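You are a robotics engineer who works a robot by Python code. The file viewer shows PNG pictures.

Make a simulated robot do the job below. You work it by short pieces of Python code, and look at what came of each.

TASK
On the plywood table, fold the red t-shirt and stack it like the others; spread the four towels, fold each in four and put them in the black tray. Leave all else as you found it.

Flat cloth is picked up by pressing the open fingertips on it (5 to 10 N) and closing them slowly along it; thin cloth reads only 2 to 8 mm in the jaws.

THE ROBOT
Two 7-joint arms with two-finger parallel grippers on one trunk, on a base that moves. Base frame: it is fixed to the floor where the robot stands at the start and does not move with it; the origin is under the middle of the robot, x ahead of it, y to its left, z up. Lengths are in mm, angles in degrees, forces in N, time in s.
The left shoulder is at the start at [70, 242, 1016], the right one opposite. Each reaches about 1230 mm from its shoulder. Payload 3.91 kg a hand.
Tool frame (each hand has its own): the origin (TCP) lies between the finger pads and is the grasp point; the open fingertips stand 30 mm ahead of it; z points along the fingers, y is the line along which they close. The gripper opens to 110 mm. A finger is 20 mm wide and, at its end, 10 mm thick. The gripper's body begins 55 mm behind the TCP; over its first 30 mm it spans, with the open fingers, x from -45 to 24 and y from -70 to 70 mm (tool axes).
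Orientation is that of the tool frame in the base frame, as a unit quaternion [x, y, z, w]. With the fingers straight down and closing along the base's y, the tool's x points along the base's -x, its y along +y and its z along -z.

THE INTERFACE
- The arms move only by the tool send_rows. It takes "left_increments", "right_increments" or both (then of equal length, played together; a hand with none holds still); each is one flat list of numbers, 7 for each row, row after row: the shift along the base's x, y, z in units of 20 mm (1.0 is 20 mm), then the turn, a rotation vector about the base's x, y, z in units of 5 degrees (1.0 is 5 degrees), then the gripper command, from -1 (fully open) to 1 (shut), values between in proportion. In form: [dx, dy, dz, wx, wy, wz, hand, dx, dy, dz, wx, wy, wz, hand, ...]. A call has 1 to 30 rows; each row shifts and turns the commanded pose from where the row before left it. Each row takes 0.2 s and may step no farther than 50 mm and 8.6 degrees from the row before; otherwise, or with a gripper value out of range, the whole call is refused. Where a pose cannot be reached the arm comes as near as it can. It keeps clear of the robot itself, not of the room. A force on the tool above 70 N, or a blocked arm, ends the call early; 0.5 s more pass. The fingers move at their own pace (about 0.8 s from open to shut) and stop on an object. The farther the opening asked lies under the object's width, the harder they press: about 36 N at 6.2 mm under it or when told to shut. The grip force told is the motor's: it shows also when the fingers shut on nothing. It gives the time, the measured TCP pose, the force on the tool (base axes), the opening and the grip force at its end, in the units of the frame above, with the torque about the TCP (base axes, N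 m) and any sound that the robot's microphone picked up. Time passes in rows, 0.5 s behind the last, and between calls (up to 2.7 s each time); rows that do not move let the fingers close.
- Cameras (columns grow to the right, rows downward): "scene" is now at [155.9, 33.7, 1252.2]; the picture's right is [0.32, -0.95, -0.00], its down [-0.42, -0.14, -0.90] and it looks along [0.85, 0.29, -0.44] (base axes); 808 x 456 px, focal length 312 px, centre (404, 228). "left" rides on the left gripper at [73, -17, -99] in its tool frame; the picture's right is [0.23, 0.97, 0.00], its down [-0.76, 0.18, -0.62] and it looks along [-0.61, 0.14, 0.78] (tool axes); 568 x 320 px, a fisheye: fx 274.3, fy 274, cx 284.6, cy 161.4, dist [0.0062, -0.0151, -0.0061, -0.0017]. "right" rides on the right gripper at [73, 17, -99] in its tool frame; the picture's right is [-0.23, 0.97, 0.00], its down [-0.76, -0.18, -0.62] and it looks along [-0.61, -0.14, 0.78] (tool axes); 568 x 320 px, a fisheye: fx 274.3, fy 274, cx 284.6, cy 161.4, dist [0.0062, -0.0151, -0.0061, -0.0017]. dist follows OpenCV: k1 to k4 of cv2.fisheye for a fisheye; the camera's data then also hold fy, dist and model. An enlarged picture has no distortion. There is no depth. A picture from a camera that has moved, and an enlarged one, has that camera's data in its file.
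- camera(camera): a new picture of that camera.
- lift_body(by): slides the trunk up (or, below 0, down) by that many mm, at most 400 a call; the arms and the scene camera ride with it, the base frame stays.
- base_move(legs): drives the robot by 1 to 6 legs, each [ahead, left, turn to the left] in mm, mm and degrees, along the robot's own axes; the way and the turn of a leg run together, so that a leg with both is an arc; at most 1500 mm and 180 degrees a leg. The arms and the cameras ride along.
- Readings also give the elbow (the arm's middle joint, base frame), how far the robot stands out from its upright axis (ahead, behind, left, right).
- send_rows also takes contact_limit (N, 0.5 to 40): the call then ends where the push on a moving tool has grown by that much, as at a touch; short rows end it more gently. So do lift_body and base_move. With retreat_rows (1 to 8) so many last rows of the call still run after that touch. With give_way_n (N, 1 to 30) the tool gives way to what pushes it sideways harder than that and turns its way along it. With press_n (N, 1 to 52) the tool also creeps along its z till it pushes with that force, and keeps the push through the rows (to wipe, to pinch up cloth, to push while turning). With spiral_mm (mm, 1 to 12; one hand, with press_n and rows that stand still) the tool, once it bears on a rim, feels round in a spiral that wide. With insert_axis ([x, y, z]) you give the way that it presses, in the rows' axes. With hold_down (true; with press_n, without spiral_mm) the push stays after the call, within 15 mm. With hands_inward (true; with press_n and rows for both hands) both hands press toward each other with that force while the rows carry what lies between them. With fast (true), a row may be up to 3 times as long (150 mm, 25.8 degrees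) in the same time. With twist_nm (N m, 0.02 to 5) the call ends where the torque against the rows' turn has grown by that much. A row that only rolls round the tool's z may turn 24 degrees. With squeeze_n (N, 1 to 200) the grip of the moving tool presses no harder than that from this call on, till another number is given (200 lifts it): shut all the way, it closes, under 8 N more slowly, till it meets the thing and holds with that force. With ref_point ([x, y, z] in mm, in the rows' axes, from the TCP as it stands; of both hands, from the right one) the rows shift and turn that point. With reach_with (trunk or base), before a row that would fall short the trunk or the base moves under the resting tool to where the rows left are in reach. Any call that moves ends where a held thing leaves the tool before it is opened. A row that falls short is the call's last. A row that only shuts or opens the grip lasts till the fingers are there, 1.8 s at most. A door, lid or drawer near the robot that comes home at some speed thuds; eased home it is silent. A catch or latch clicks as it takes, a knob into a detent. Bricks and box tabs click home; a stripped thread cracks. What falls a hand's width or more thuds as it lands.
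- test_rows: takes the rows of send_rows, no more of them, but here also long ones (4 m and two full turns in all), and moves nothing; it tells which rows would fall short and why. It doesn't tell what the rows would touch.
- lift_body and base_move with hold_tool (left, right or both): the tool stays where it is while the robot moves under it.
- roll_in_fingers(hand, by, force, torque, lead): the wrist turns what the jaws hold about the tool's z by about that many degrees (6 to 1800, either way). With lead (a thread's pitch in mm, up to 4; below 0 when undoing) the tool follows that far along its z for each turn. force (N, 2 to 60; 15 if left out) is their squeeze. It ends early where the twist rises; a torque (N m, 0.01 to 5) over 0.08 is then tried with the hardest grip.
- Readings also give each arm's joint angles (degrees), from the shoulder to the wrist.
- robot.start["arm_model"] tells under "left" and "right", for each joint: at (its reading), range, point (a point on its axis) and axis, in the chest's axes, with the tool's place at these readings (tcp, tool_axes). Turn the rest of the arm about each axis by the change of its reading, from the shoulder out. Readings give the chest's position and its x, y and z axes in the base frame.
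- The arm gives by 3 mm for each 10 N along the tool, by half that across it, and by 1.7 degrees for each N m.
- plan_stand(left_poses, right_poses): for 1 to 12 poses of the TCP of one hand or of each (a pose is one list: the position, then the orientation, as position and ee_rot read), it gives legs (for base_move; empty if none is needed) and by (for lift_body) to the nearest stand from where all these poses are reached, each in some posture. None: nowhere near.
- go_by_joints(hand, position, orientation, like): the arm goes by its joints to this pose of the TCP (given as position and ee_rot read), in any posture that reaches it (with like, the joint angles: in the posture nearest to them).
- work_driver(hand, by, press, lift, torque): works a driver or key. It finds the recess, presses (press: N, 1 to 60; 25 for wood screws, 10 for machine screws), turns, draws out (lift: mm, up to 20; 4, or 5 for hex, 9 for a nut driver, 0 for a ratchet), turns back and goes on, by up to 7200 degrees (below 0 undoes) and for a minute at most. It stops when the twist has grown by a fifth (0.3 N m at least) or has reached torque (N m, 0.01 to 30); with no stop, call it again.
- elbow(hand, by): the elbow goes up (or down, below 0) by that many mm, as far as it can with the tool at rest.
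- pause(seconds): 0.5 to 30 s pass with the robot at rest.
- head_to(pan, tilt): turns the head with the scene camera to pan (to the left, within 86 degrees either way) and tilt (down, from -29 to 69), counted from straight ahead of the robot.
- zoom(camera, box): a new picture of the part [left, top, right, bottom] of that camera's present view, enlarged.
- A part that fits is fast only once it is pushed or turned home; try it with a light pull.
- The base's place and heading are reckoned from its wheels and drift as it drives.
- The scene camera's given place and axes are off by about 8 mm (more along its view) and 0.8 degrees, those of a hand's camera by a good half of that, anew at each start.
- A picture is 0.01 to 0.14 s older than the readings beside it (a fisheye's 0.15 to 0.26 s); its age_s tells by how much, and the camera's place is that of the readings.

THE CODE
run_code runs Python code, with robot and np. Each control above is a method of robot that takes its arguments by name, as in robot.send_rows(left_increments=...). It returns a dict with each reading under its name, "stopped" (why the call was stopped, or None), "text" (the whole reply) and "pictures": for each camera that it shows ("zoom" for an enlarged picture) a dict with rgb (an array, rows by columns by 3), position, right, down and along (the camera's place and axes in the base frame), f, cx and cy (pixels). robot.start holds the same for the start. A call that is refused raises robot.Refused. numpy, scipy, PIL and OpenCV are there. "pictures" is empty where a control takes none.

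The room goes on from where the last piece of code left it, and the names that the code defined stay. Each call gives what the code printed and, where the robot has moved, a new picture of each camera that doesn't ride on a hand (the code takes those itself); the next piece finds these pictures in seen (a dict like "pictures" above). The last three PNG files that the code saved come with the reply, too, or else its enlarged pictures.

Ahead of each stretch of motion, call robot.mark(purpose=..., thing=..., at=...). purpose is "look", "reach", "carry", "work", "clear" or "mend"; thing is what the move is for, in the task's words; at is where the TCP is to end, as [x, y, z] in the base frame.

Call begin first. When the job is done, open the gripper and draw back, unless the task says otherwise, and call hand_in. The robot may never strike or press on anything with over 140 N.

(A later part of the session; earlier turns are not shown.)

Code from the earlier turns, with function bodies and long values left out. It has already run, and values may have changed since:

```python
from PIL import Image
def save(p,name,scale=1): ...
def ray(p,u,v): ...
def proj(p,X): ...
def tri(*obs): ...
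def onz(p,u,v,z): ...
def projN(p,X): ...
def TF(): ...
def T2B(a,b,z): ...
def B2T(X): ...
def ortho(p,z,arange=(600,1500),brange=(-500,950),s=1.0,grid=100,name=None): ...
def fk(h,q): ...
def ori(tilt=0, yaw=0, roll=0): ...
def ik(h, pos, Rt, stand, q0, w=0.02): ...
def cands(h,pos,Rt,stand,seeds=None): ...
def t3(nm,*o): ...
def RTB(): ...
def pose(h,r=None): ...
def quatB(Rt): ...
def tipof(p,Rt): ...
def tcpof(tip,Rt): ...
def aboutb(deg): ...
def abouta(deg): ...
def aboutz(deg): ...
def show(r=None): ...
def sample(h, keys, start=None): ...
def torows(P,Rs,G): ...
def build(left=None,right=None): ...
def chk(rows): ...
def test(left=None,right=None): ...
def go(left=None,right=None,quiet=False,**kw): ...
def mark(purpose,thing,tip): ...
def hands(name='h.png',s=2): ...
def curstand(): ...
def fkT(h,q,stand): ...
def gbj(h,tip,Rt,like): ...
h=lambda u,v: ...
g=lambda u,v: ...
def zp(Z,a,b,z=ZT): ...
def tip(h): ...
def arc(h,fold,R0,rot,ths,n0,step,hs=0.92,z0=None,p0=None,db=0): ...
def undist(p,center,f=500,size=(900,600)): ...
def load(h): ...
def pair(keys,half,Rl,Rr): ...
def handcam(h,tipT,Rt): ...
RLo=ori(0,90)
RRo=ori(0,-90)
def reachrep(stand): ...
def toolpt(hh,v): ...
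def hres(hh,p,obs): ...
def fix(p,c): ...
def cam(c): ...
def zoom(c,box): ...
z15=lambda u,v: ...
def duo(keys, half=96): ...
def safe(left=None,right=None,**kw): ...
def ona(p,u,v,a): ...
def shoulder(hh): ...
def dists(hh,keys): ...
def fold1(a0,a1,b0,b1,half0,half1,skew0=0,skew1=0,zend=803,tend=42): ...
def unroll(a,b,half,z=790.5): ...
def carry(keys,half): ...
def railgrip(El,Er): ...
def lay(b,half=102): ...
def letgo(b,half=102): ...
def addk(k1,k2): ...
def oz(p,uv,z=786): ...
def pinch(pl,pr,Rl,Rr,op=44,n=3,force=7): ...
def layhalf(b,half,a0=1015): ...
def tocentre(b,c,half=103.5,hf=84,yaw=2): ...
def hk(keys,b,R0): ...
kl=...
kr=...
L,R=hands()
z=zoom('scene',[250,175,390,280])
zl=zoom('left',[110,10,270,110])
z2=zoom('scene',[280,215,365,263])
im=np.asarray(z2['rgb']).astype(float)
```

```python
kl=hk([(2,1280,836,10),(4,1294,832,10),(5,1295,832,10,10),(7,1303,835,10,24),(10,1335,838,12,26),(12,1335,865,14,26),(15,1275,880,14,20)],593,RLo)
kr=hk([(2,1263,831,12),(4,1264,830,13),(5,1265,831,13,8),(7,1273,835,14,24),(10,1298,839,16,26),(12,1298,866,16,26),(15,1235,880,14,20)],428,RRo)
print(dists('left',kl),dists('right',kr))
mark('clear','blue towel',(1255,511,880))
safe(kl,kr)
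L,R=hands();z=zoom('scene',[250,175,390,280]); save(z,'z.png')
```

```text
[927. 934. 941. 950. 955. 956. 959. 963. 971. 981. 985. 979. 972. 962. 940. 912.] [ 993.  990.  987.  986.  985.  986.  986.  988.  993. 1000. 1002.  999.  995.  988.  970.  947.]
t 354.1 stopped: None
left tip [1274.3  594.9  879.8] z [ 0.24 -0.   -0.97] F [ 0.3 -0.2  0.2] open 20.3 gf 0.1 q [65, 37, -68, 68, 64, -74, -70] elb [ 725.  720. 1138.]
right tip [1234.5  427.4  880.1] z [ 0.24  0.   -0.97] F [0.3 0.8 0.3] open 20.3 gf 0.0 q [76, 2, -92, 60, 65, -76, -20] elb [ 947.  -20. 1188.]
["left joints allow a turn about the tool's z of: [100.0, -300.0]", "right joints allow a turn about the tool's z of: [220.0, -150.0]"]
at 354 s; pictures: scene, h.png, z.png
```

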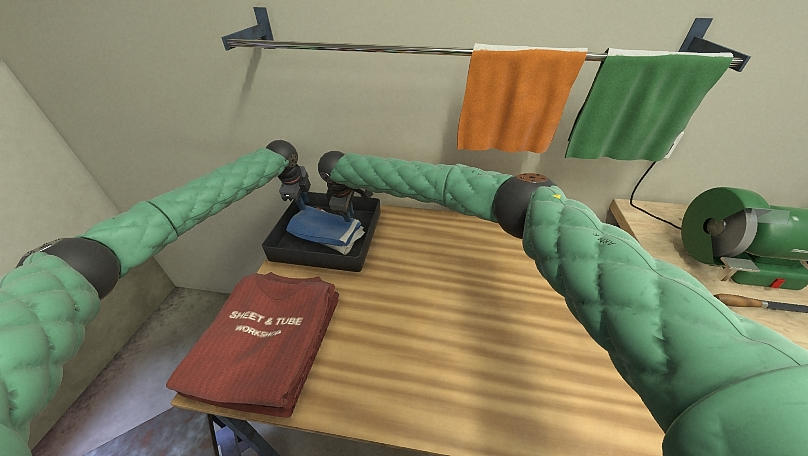

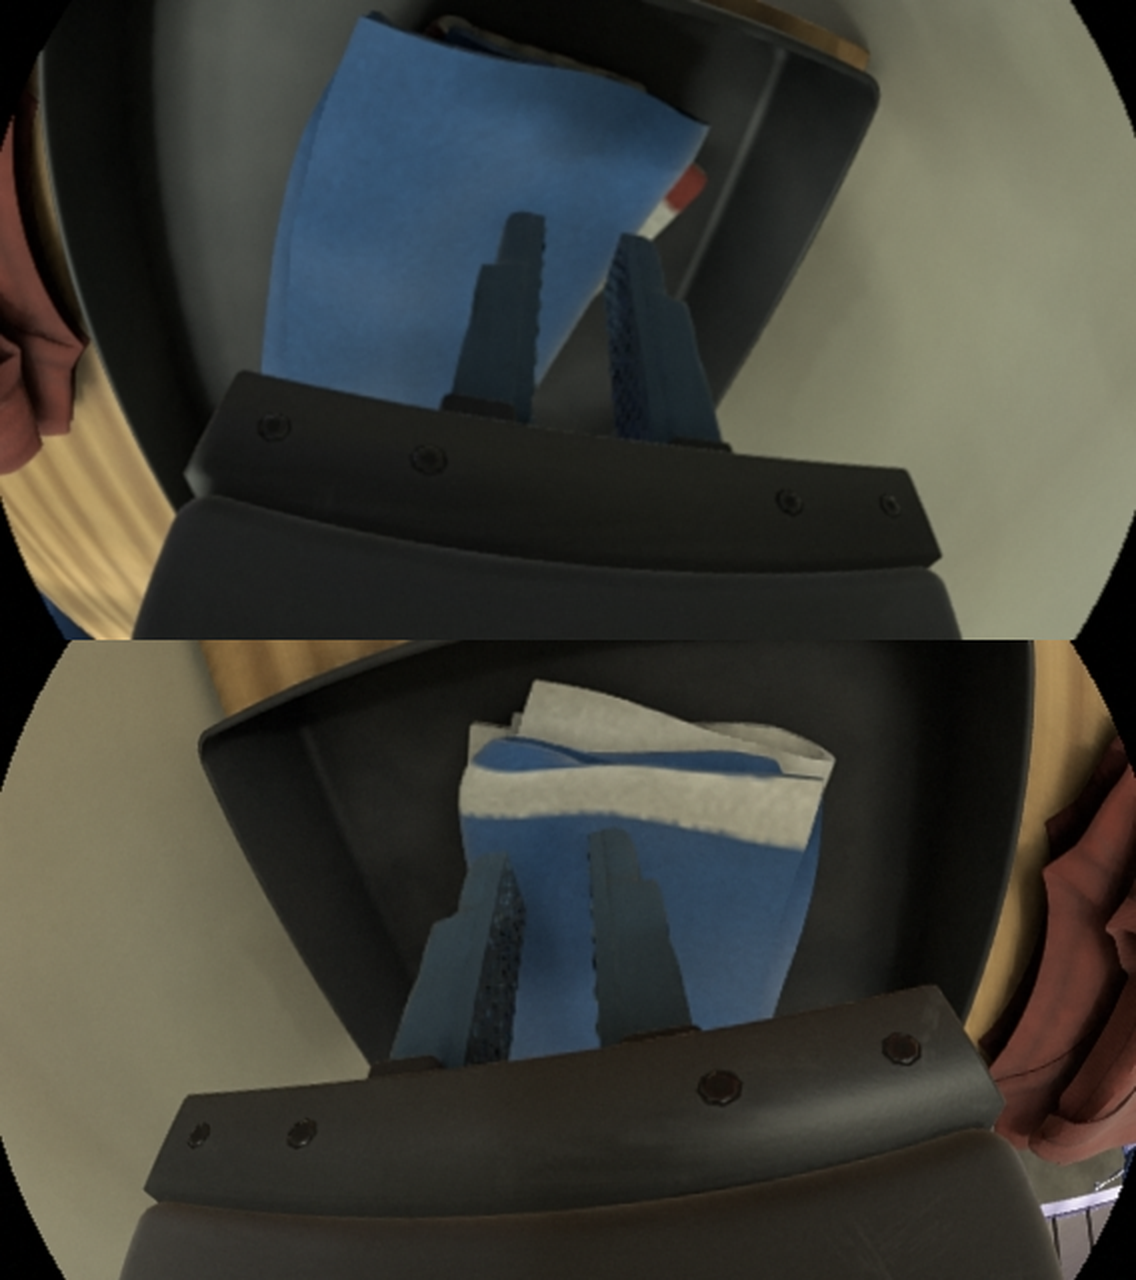

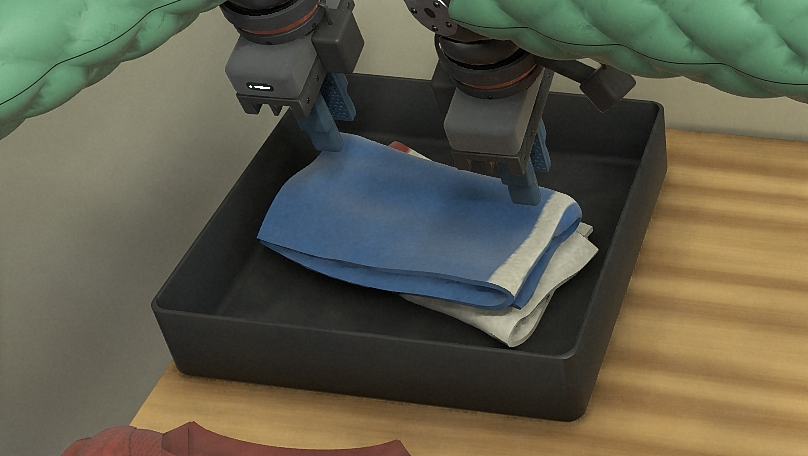

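```python
t3('blue top L',(z,258,238),(L,*h(360,18)))
t3('blue fold L',(z,352,133),(L,*h(709,126)))
t3('blue top R',(z,516,293),(R,*g(825,779)))
t3('blue stripe in',(z,489,282),(R,*g(805,850)))
t3('blue fold R',(z,575,200),(R,*g(468,768)))
t3('white far L',(z,396,141),(L,*h(706,178)))
t3('white top R',(z,598,250),(R,*g(534,681)))
t3('white low R',(z,592,227),(R,*g(470,724)))
t3('white fold R',(z,510,346),(R,*g(835,761)))
print('blue low L',oz(L,h(440,28),815),'white fold L',oz(L,h(440,18),803))
for nm,(u,v) in dict(rimFR=(661,104),rimNL=(153,304),rimNR=(570,357)).items(): print(nm,B2T(onz(z,u,v,843)).round())
```

```text
blue top L [1206.  643.  820.] [3.1, 3.1]
blue fold L [1337.  620.  824.] [1.1, 1.1]
blue top R [1156.  422.  839.] [0.1, 0.1]
blue stripe in [1163.  445.  840.] [1.0, 1.0]
blue fold R [1278.  410.  827.] [0.5, 0.5]
white far L [1356.  592.  805.] [0.3, 0.3]
white top R [1255.  388.  796.] [0.5, 0.5]
white low R [1291.  403.  788.] [0.9, 0.9]
white fold R [1145.  431.  794.] [1.9, 1.9]
blue low L [1233.8  638. ] white fold L [1233.9  639.5]
rimFR [1393.  364.  843.]
rimNL [1102.  673.  843.]
rimNR [1097.  366.  843.]
at 354 s; pictures: none, as the robot has not moved
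```

```python
PL=np.array([1280,600.]);PR=np.array([1220,432.]);QL=np.array([1303,597.]);d=np.linalg.norm(PL-PR);QR=QL-[0,d]
th=np.arctan2(*(PL-PR)[::-1]);dth=np.pi/2-th;M=np.array([[np.cos(dth),-np.sin(dth)],[np.sin(dth),np.cos(dth)]])
for nm,P in dict(btL=(1206,643),bfL=(1337,620),btR=(1156,422),bfR=(1278,410),wfarL=(1356,592),wtR=(1255,388),wlR=(1291,403),wfR=(1145,431),wfL=(1234,640)).items(): print(nm,(QL+M@(np.array(P)-PL)).round())
print(np.degrees(dth),QR)
mark('reach','blue and white towels',(1250,516,818))
go([(3,(1280,600,835),aboutb(10)@aboutz(-10)@RLo,14),(5,(1280,600,817))],[(3,(1220,432,838),aboutb(10)@aboutz(-10)@RRo,14),(5,(1220,432,819))])
```

```text
btL [1219.  613.]
bfL [1350.  635.]
btR [1246.  388.]
bfR [1365.  417.]
wfarL [1377.  615.]
wtR [1351.  389.]
wlR [1380.  415.]
wfR [1233.  392.]
wfL [1246.  619.]
19.65382405805331 [1303.    418.61]
t 355.7 stopped: None
left tip [1280.   599.3  819. ] z [ 0.18  0.   -0.98] F [-0.9  0.2  3.5] open 13.3 gf 0.5 q [64, 34, -70, 60, 66, -73, -84] elb [ 744.  690. 1120.]
right tip [1219.6  432.3  820.3] z [ 0.17  0.   -0.98] F [0.1 0.3 2.1] open 13.3 gf 0.0 q [72, 0, -91, 55, 66, -74, -12] elb [ 933.   -2. 1151.]
["left joints allow a turn about the tool's z of: [80.0, -270.0]", "right joints allow a turn about the tool's z of: [210.0, -160.0]"]
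at 356 s; pictures: scene
```

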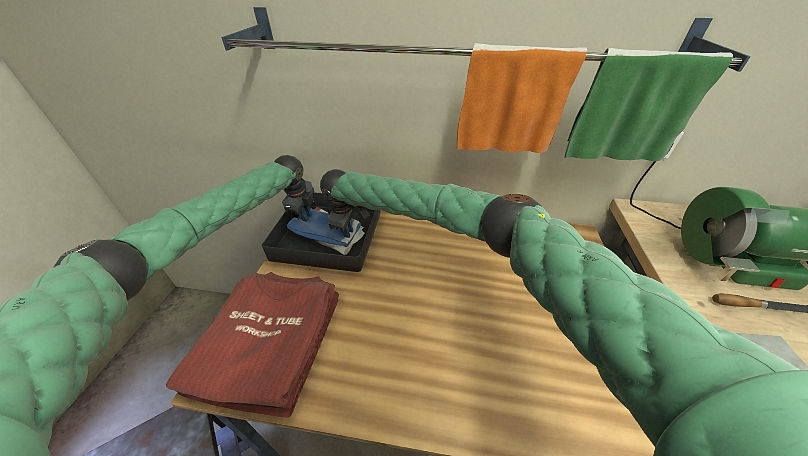

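```python
kl=[(5,(1292,600,818),aboutb(10)@aboutz(0)@RLo),(10,(1304,599,818),aboutb(10)@aboutz(9)@RLo)]
kr=[(5,(1262,424,819),aboutb(11)@aboutz(0)@RRo),(10,(1303,420.6,819),aboutb(13)@aboutz(9)@RRo)]
mark('work','blue and white towels',(1304,510,818))
safe(kl,kr)
L,R=hands();z=zoom('scene',[250,175,390,280]); save(z,'z.png')
```

```text
t 358.3 stopped: None
left tip [1303.9  599.   817.2] z [ 0.17 -0.01 -0.99] F [-1.1  0.4  4.1] open 13.3 gf 0.2 q [65, 30, -69, 53, 66, -73, -69] elb [ 765.  665. 1121.]
right tip [1302.4  421.   819.3] z [ 0.22 -0.   -0.98] F [-1.1  0.8  2.4] open 13.3 gf 0.4 q [73, -6, -91, 37, 68, -70, -43] elb [ 921.   49. 1161.]
["left joints allow a turn about the tool's z of: [100.0, -250.0]", "right joints allow a turn about the tool's z of: [220.0, -120.0]"]
at 358 s; pictures: scene, h.png, z.png
```

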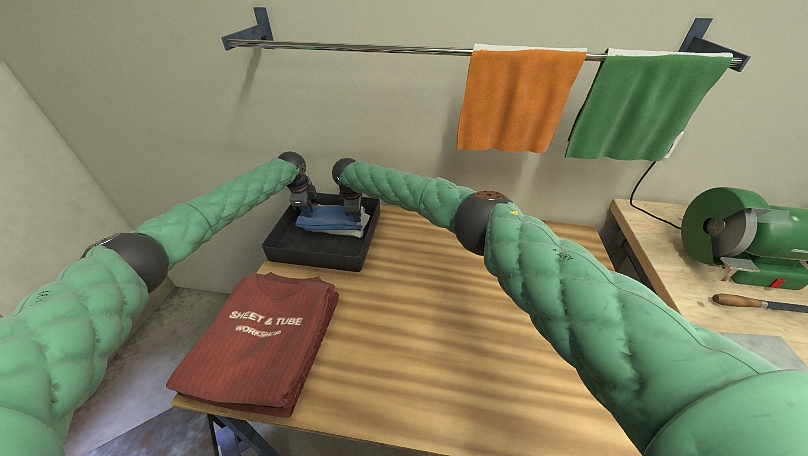

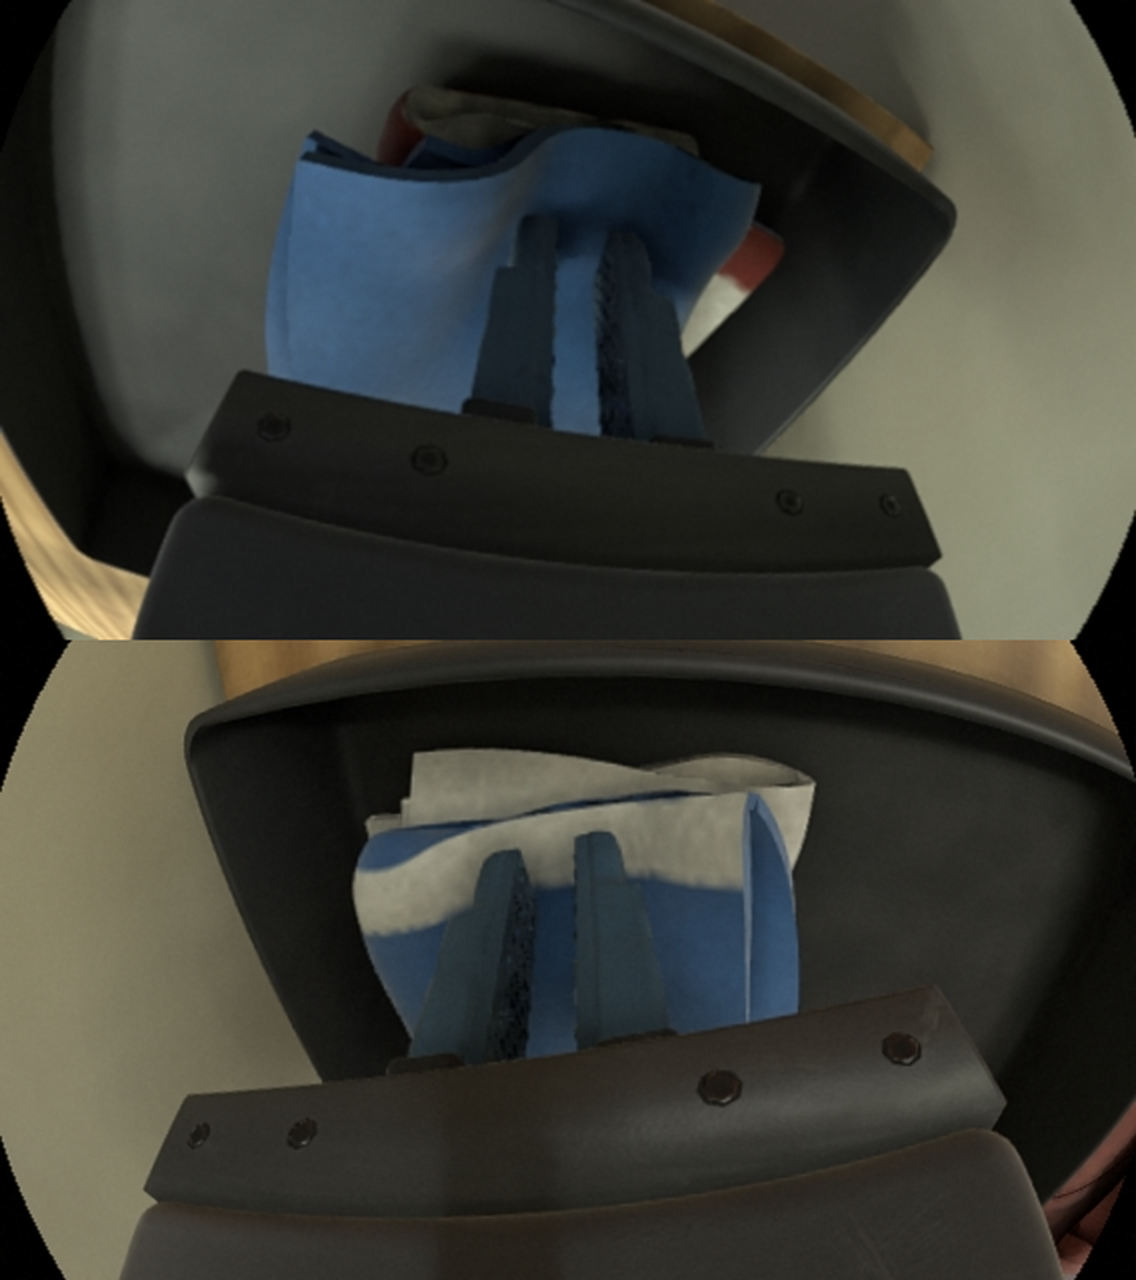

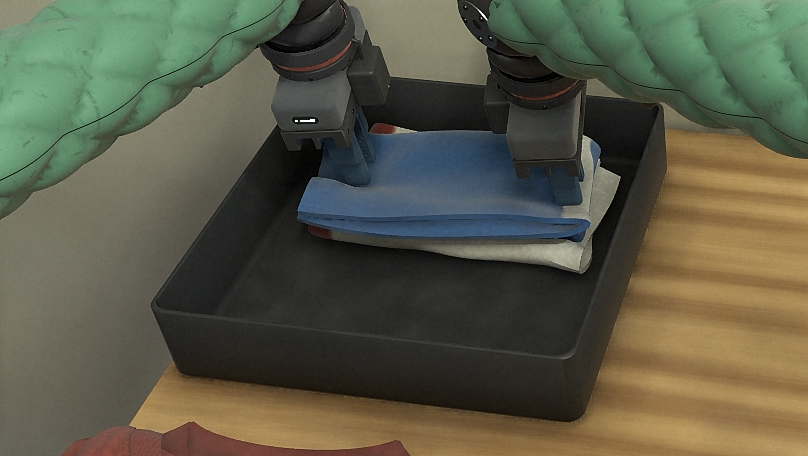

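```python
zb=zoom('scene',[445,100,585,179]); save(zb,'zb.png')
```

```text
at 358 s; pictures: zb.png
```

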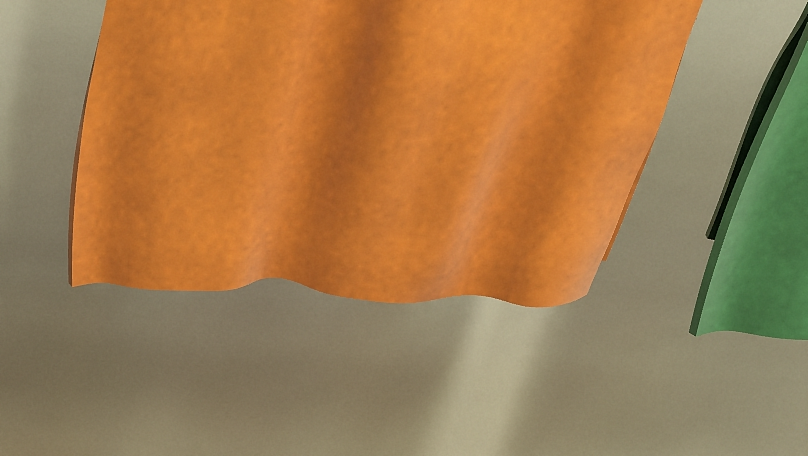

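```python
print(ona(zb,72,287,1250),ona(zb,588,294,1255))
k=duo([(2,(1302,510,850),12,14),(5,(1255,490,925),28,28),(10,(1170,340,985),62,48),(16,(1155,100,1030),103,56),(21,(1195,-3,1080),135,56)],half=94)
print(dists('left',k[0]),dists('right',k[1]))
mark('reach','orange towel',(1195,-3,1080))
safe(*k)
L,R=hands()
zb=zoom('scene',[445,100,585,179]); save(zb,'zb.png')
z=zoom('scene',[250,175,390,280]); save(z,'z.png')
```

```text
[1250.  109. 1135.] [1255. -115. 1147.]
[972. 964. 954. 922. 879. 838. 795. 751. 709. 675. 654. 643. 638. 642. 652. 668. 687. 709. 735. 764. 795. 826.] [1017. 1013. 1008.  977.  938.  900.  858.  810.  763.  720.  687.  661.  639.  623.  613.  612.  618.  629.  645.  667.  692.  720.]
t 363.8 stopped: None
left tip [1196.6   90.1 1077. ] z [0.71 0.01 0.7 ] F [-0.8  0.8 -0.2] open 56.7 gf 0.0 q [44, 11, -70, 84, -96, -65, 24] elb [727. 487. 937.]
right tip [1197.4  -98.  1077. ] z [0.7  0.   0.71] F [1.7 1.9 1.2] open 56.2 gf 0.0 q [76, 51, -116, 101, -68, -99, 39] elb [ 837. -459. 1214.]
["left joints allow a turn about the tool's z of: [200.0, -140.0]", "right joints allow a turn about the tool's z of: [130.0, -220.0]"]
at 364 s; pictures: scene, h.png, zb.png, z.png
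```

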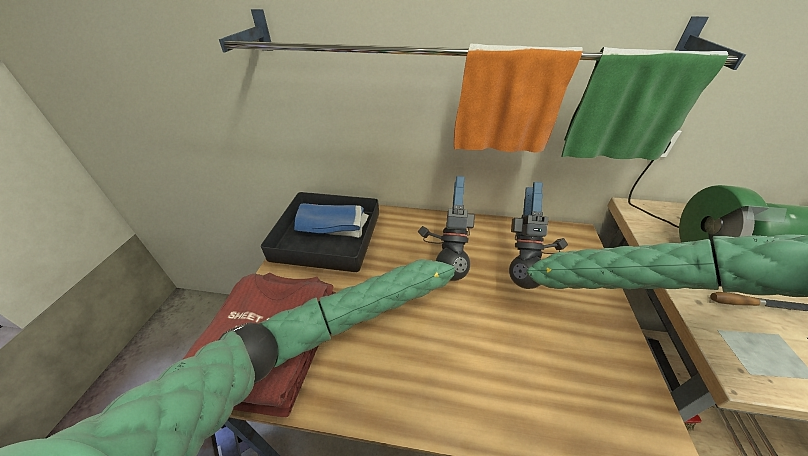

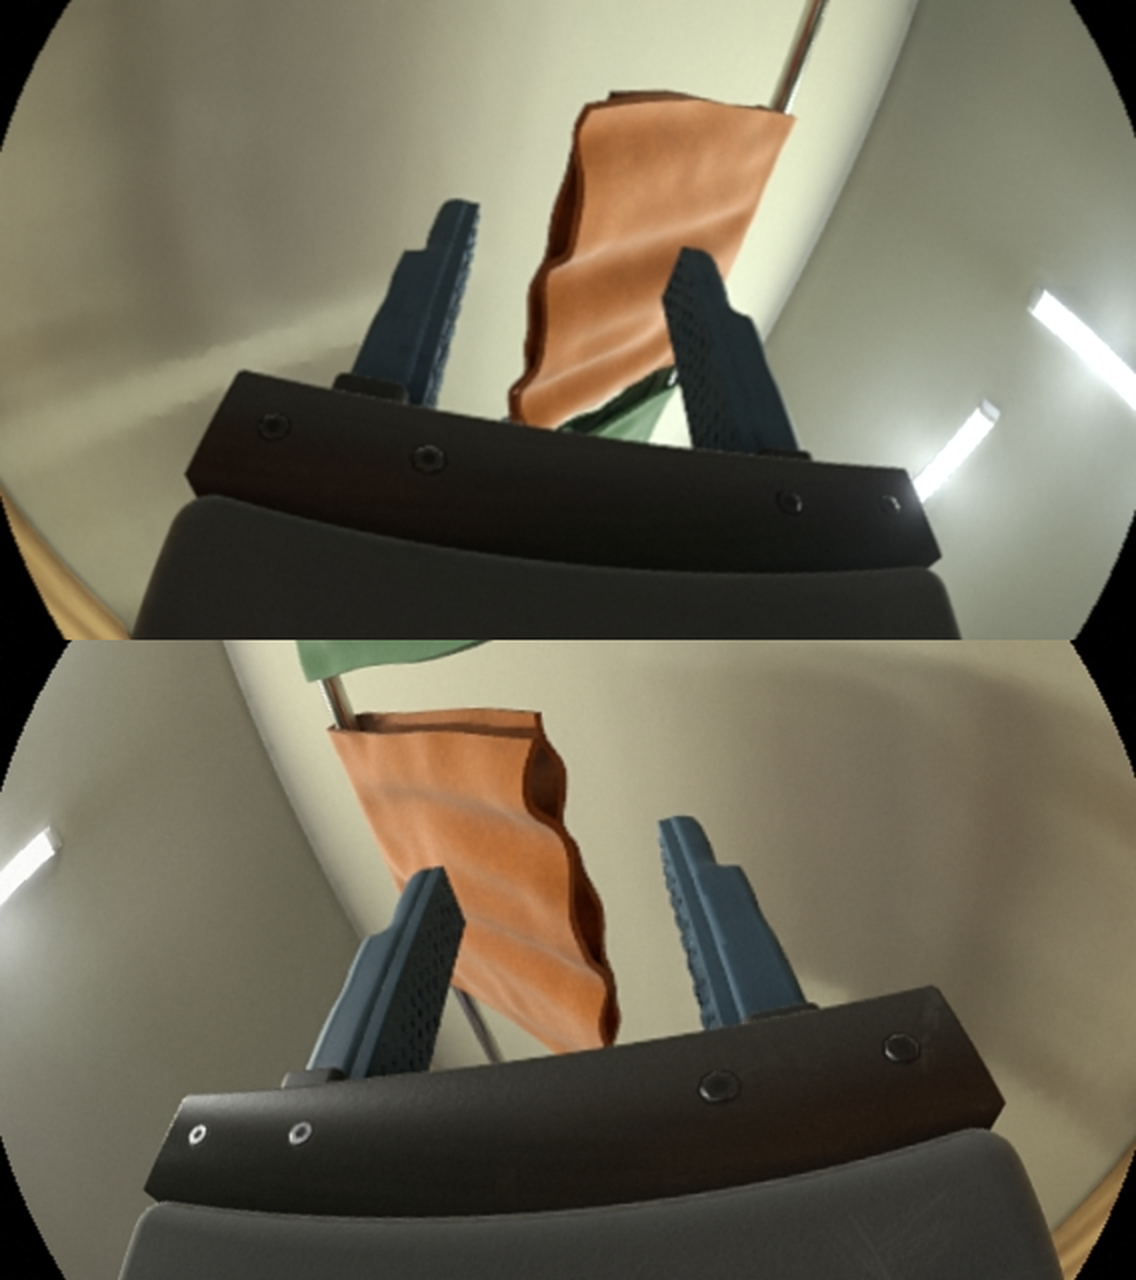

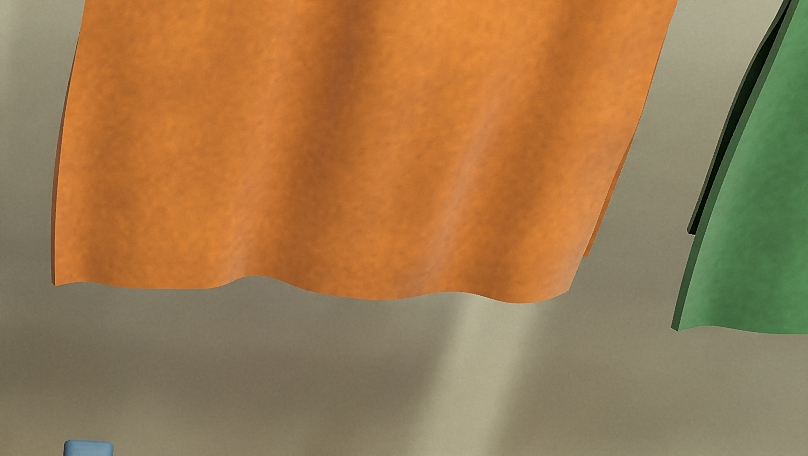

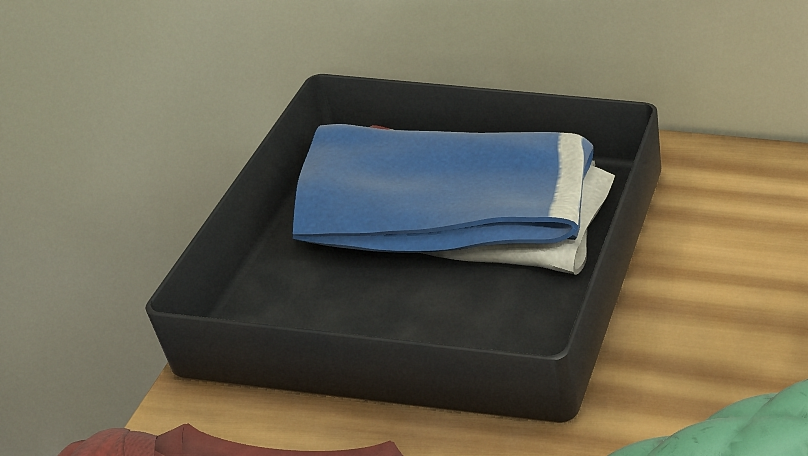

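```python
zl=zoom('left',[255,30,335,130]);zr=zoom('right',[230,20,310,120])
a=np.asarray(zl['rgb']).astype(float);b=np.asarray(zr['rgb']).astype(float);n=min(len(a),len(b))
Image.fromarray((255*(np.hstack([a[:n],b[:n]])/255)**0.7).astype(np.uint8)).save('zz.png')
t3('L',(zb,55,285),(L,*h(589,108)))
t3('R',(zb,569,291),(R,*g(533,739)))
t3('Rback',(zb,588,255),(R,*g(541,714)))
```

```text
L [1252.  110. 1134.] [0.2, 0.2]
R [1255. -114. 1146.] [1.0, 1.0]
Rback [1270. -121. 1156.] [2.1, 2.1]
at 364 s; pictures: zz.png
```

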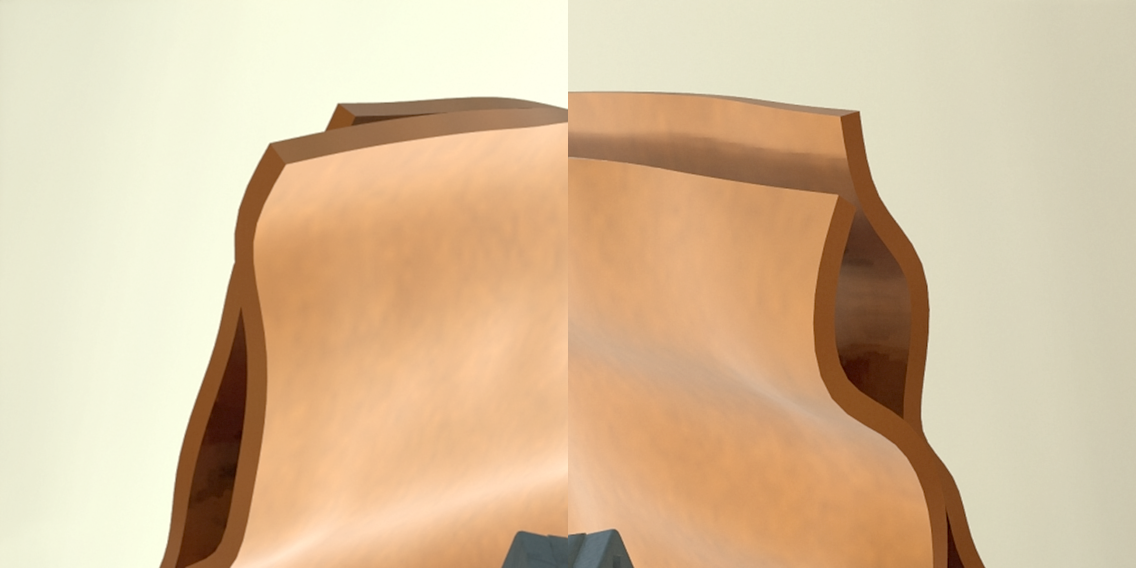

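```python
for uv in [(275,200),(256,270),(255,330),(270,385)]: print('R front',oz(zr,uv,1145))
for uv in [(284,115),(305,205),(345,270),(350,330)]: print('R back',oz(zr,uv,1155))
for uv in [(280,153),(250,215),(245,260),(257,370)]: print('L front',oz(zl,uv,1134))
for zz in (1155,1165):
  for uv in [(345,110),(235,290),(190,450)]: print('L back',zz,oz(zl,uv,zz))
```

```text
R front [1254.8 -111.5]
R front [1247.7 -103.3]
R front [1244.4  -95.1]
R front [1244.2  -85.7]
R back [1268.6 -119.5]
R back [1268.4 -105.3]
R back [1273.5  -92.2]
R back [1271.4  -82.2]
L front [1251.3  110.2]
L front [1254.   100.1]
L front [1252.9   93.7]
L front [1245.3   79.2]
L back 1155 [1257.9  113.7]
L back 1155 [1270.9   78.9]
L back 1155 [1272.4   46.7]
L back 1165 [1265.6  110.9]
L back 1165 [1279.2   74.2]
L back 1165 [1280.8   40.2]
at 364 s; pictures: none, as the robot has not moved
```

```python
mark('reach','orange towel',(1256,-2,1158))
safe(*railgrip((1250,93,1133),(1241,-96,1142)))
L,R=hands()
```

```text
t 367.0 stopped: None
left tip [1259.4   93.6 1154. ] z [ 0.7  -0.    0.71] F [-0.9  0.5  0. ] open 2.6 gf 36.1 q [50, 9, -66, 81, -93, -60, 25] elb [769. 474. 978.]
right tip [1249.8  -96.  1163.2] z [ 0.71 -0.01  0.7 ] F [1.8 1.7 1.3] open 3.1 gf 35.9 q [82, 52, -113, 101, -63, -92, 38] elb [ 841. -463. 1251.]
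["left joints allow a turn about the tool's z of: [200.0, -140.0]", "right joints allow a turn about the tool's z of: [130.0, -220.0]"]
at 367 s; pictures: scene, h.png
```

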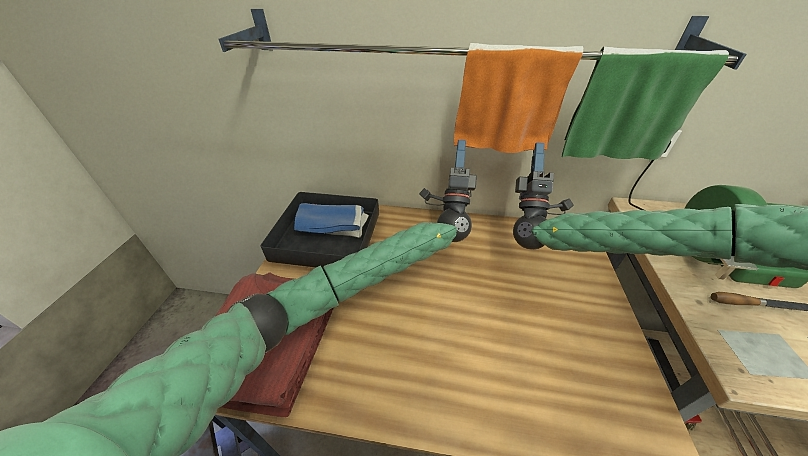

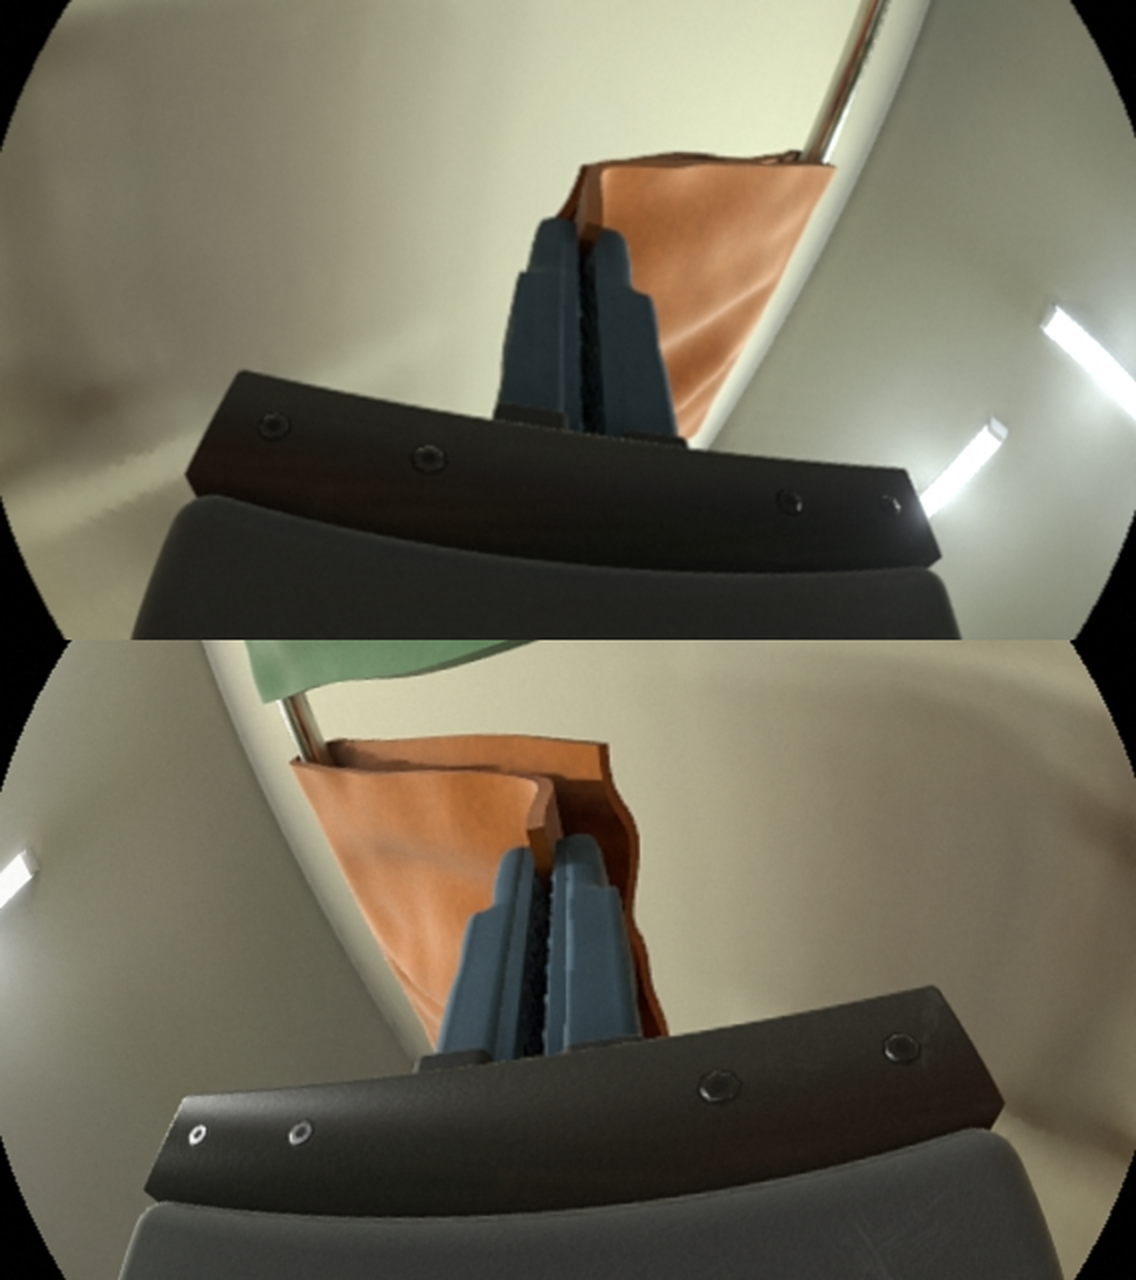

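```python
k=duo([(3,(1195,-1,1170),113),(6,(1112,0,1230),90),(10,(1015,4,1330),58),(13,(945,15,1405),38)],half=98)
print(dists('left',k[0]),dists('right',k[1]))
mark('carry','orange towel',(945,15,1405))
safe(*k)
```

```text
[848. 805. 761. 718. 674. 630. 594. 568. 551. 544. 546. 550. 559. 572.] [726. 686. 645. 603. 556. 507. 465. 435. 417. 411. 416. 425. 440. 460.]
t 371.6 stopped: None
left tip [ 944.2  113.9 1404.8] z [ 0.62  0.   -0.79] F [-0.4 -0.4 -0.1] open 2.6 gf 36.1 q [94, 17, -60, 122, 69, -116, -6] elb [ 859.  565. 1370.]
right tip [ 944.2  -82.2 1405. ] z [ 0.62  0.01 -0.78] F [0.6 1.4 0. ] open 3.1 gf 35.6 q [127, 66, -91, 137, 86, -94, -13] elb [ 702. -559. 1470.]
["left joints allow a turn about the tool's z of: [170.0, -180.0]", "right joints allow a turn about the tool's z of: [180.0, -150.0]"]
at 372 s; pictures: scene
```

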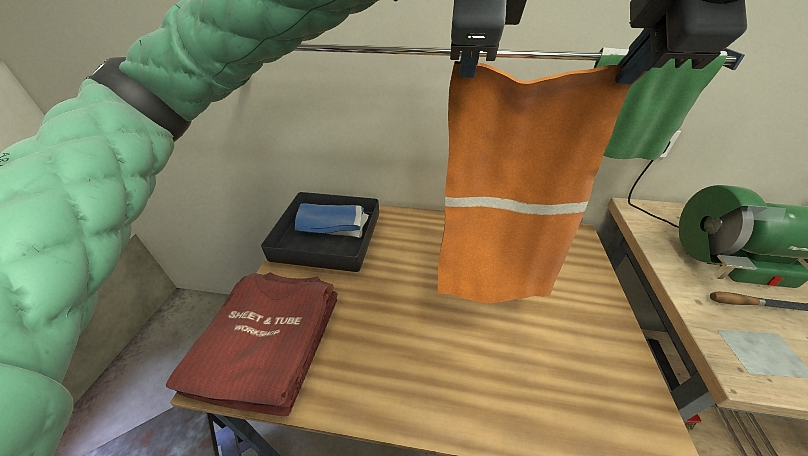

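```python
k=duo([(3,(978,38,1388),40),(8,(1120,130,1312),46),(11,(1183,168,1271),49),(14,(1196,175,1262),50)],half=103)
mark('carry','orange towel',(1196,175,1262))
safe(*k,quiet=True)
p1=cam('scene');save(p1,'s1.png')
mark('work','orange towel',(738,175,800))
safe(*lay(175,103))
p=cam('scene');ortho(p,787,(650,1300),(-100,450),1.5,50,'o.png')
```

```text
t 381.8 stopped: None
left tip [737.7 277.8 800.4] z [ 0.65 -0.   -0.76] F [ 0.1 -0.7  0. ] open 2.6 gf 36.0 q [51, 46, -110, 141, -5, -88, 8] elb [ 604.  771. 1055.]
right tip [738.4  71.7 799.7] z [ 0.65  0.   -0.76] F [0.8 2.  0.4] open 3.1 gf 36.5 q [68, 30, -130, 140, 6, -105, 42] elb [ 896. -301. 1110.]
["left joints allow a turn about the tool's z of: [210.0, -250.0]", "right joints allow a turn about the tool's z of: [230.0, -230.0]"]
at 382 s; pictures: scene, s1.png, o.png
```

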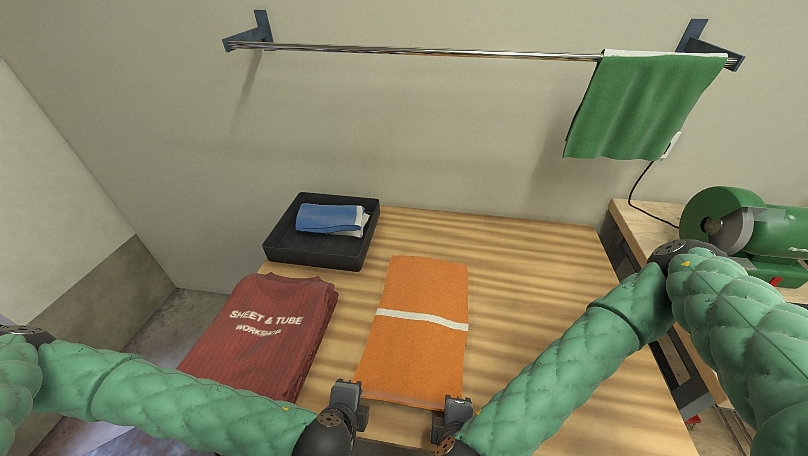

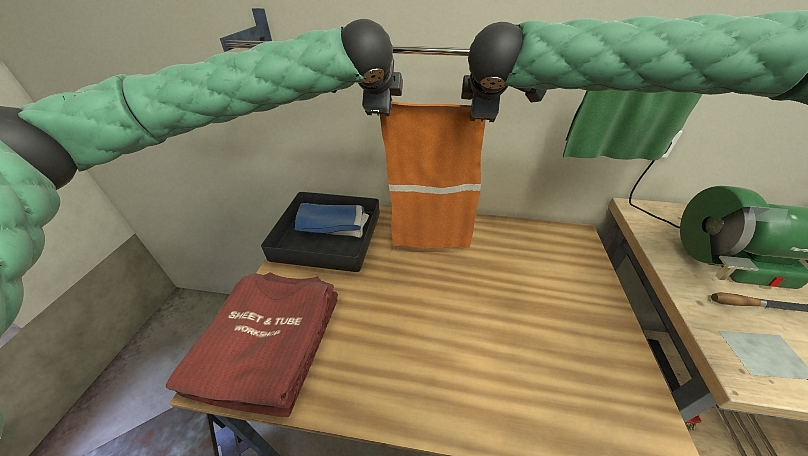

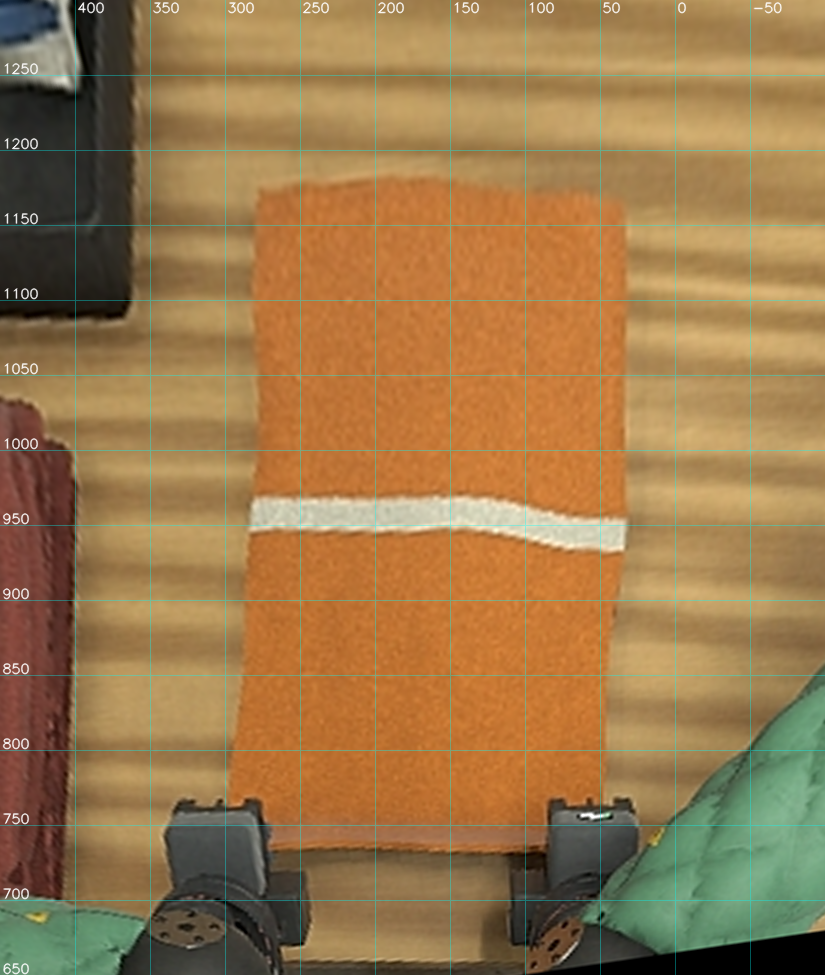

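```python
mark('clear','orange towel',(720,175,824))
k=addk(letgo(175,103),duo([(10,(790,171,862),24,36),(13,(888,162,865),8,44),(15,(943,158,850),0,44)],half=103))
safe(*k)
p=cam('scene');ortho(p,787,(650,1300),(-100,450),1.5,50,'o.png');L,R=hands()
```

```text
right hand would fall short: row 8 (row 8: joint 4 at its end (1 is at the shoulder); short by 6.0 mm and 1.0 degrees; another posture of the arm reaches the last pose; with reach_with the robot looks for a place from which the rows are in reach)
Traceback (most recent call last):
  File "code132", line 3, in <module>
    safe(*k)
    ~~~~^^^^
  File "code63", line 6, in safe
    print(t);raise RuntimeError('not in reach')
             ^^^^^^^^^^^^^^^^^^^^^^^^^^^^^^^^^^
RuntimeError: not in reach
at 382 s; pictures: scene
```

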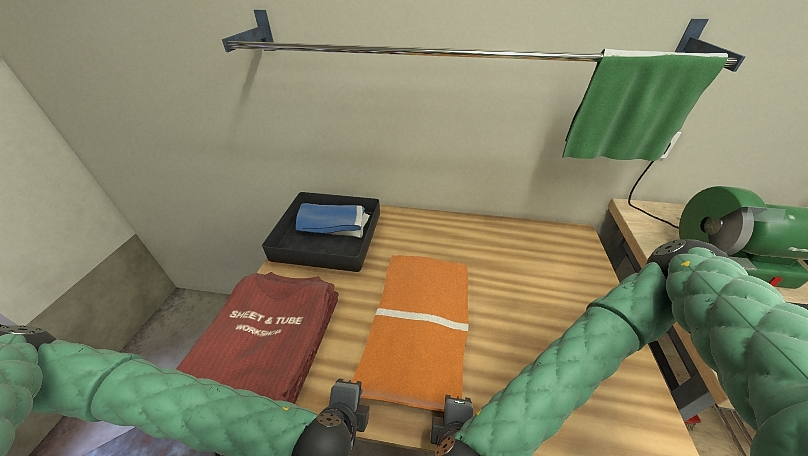

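```python
def letgo(b,half=102):
    return duo([(1,(737,b,794),40),(3,(739,b,797),40,14),(5,(715,b,801),40,20),(7,(724,b,820),37,26)],half=half)
k=addk(letgo(175,103),duo([(10,(810,171,848),24,36),(13,(895,162,858),8,44),(15,(943,158,850),0,44)],half=103))
print(dists('right',k[1]))
mark('clear','orange towel',(724,175,820))
safe(*k)
p=cam('scene');ortho(p,787,(650,1300),(-100,450),1.5,50,'o.png');L,R=hands()
```

```text
[428. 433. 432. 431. 425. 419. 412. 405. 404. 415. 435. 461. 491. 526. 559. 594.]
t 385.9 stopped: None
left tip [943.5 261.  848.7] z [-0. -0. -1.] F [ 0.2 -0.4  0.5] open 44.2 gf 0.0 q [69, 37, -92, 114, 68, -83, -20] elb [ 735.  715. 1148.]
right tip [944.   55.1 849.1] z [-0. -0. -1.] F [0.  0.3 0.1] open 43.9 gf 0.0 q [85, 44, -113, 120, 72, -69, -2] elb [ 885. -406. 1265.]
["left joints allow a turn about the tool's z of: [150.0, -210.0]", "right joints allow a turn about the tool's z of: [180.0, -170.0]"]
at 386 s; pictures: scene, o.png, h.png
```

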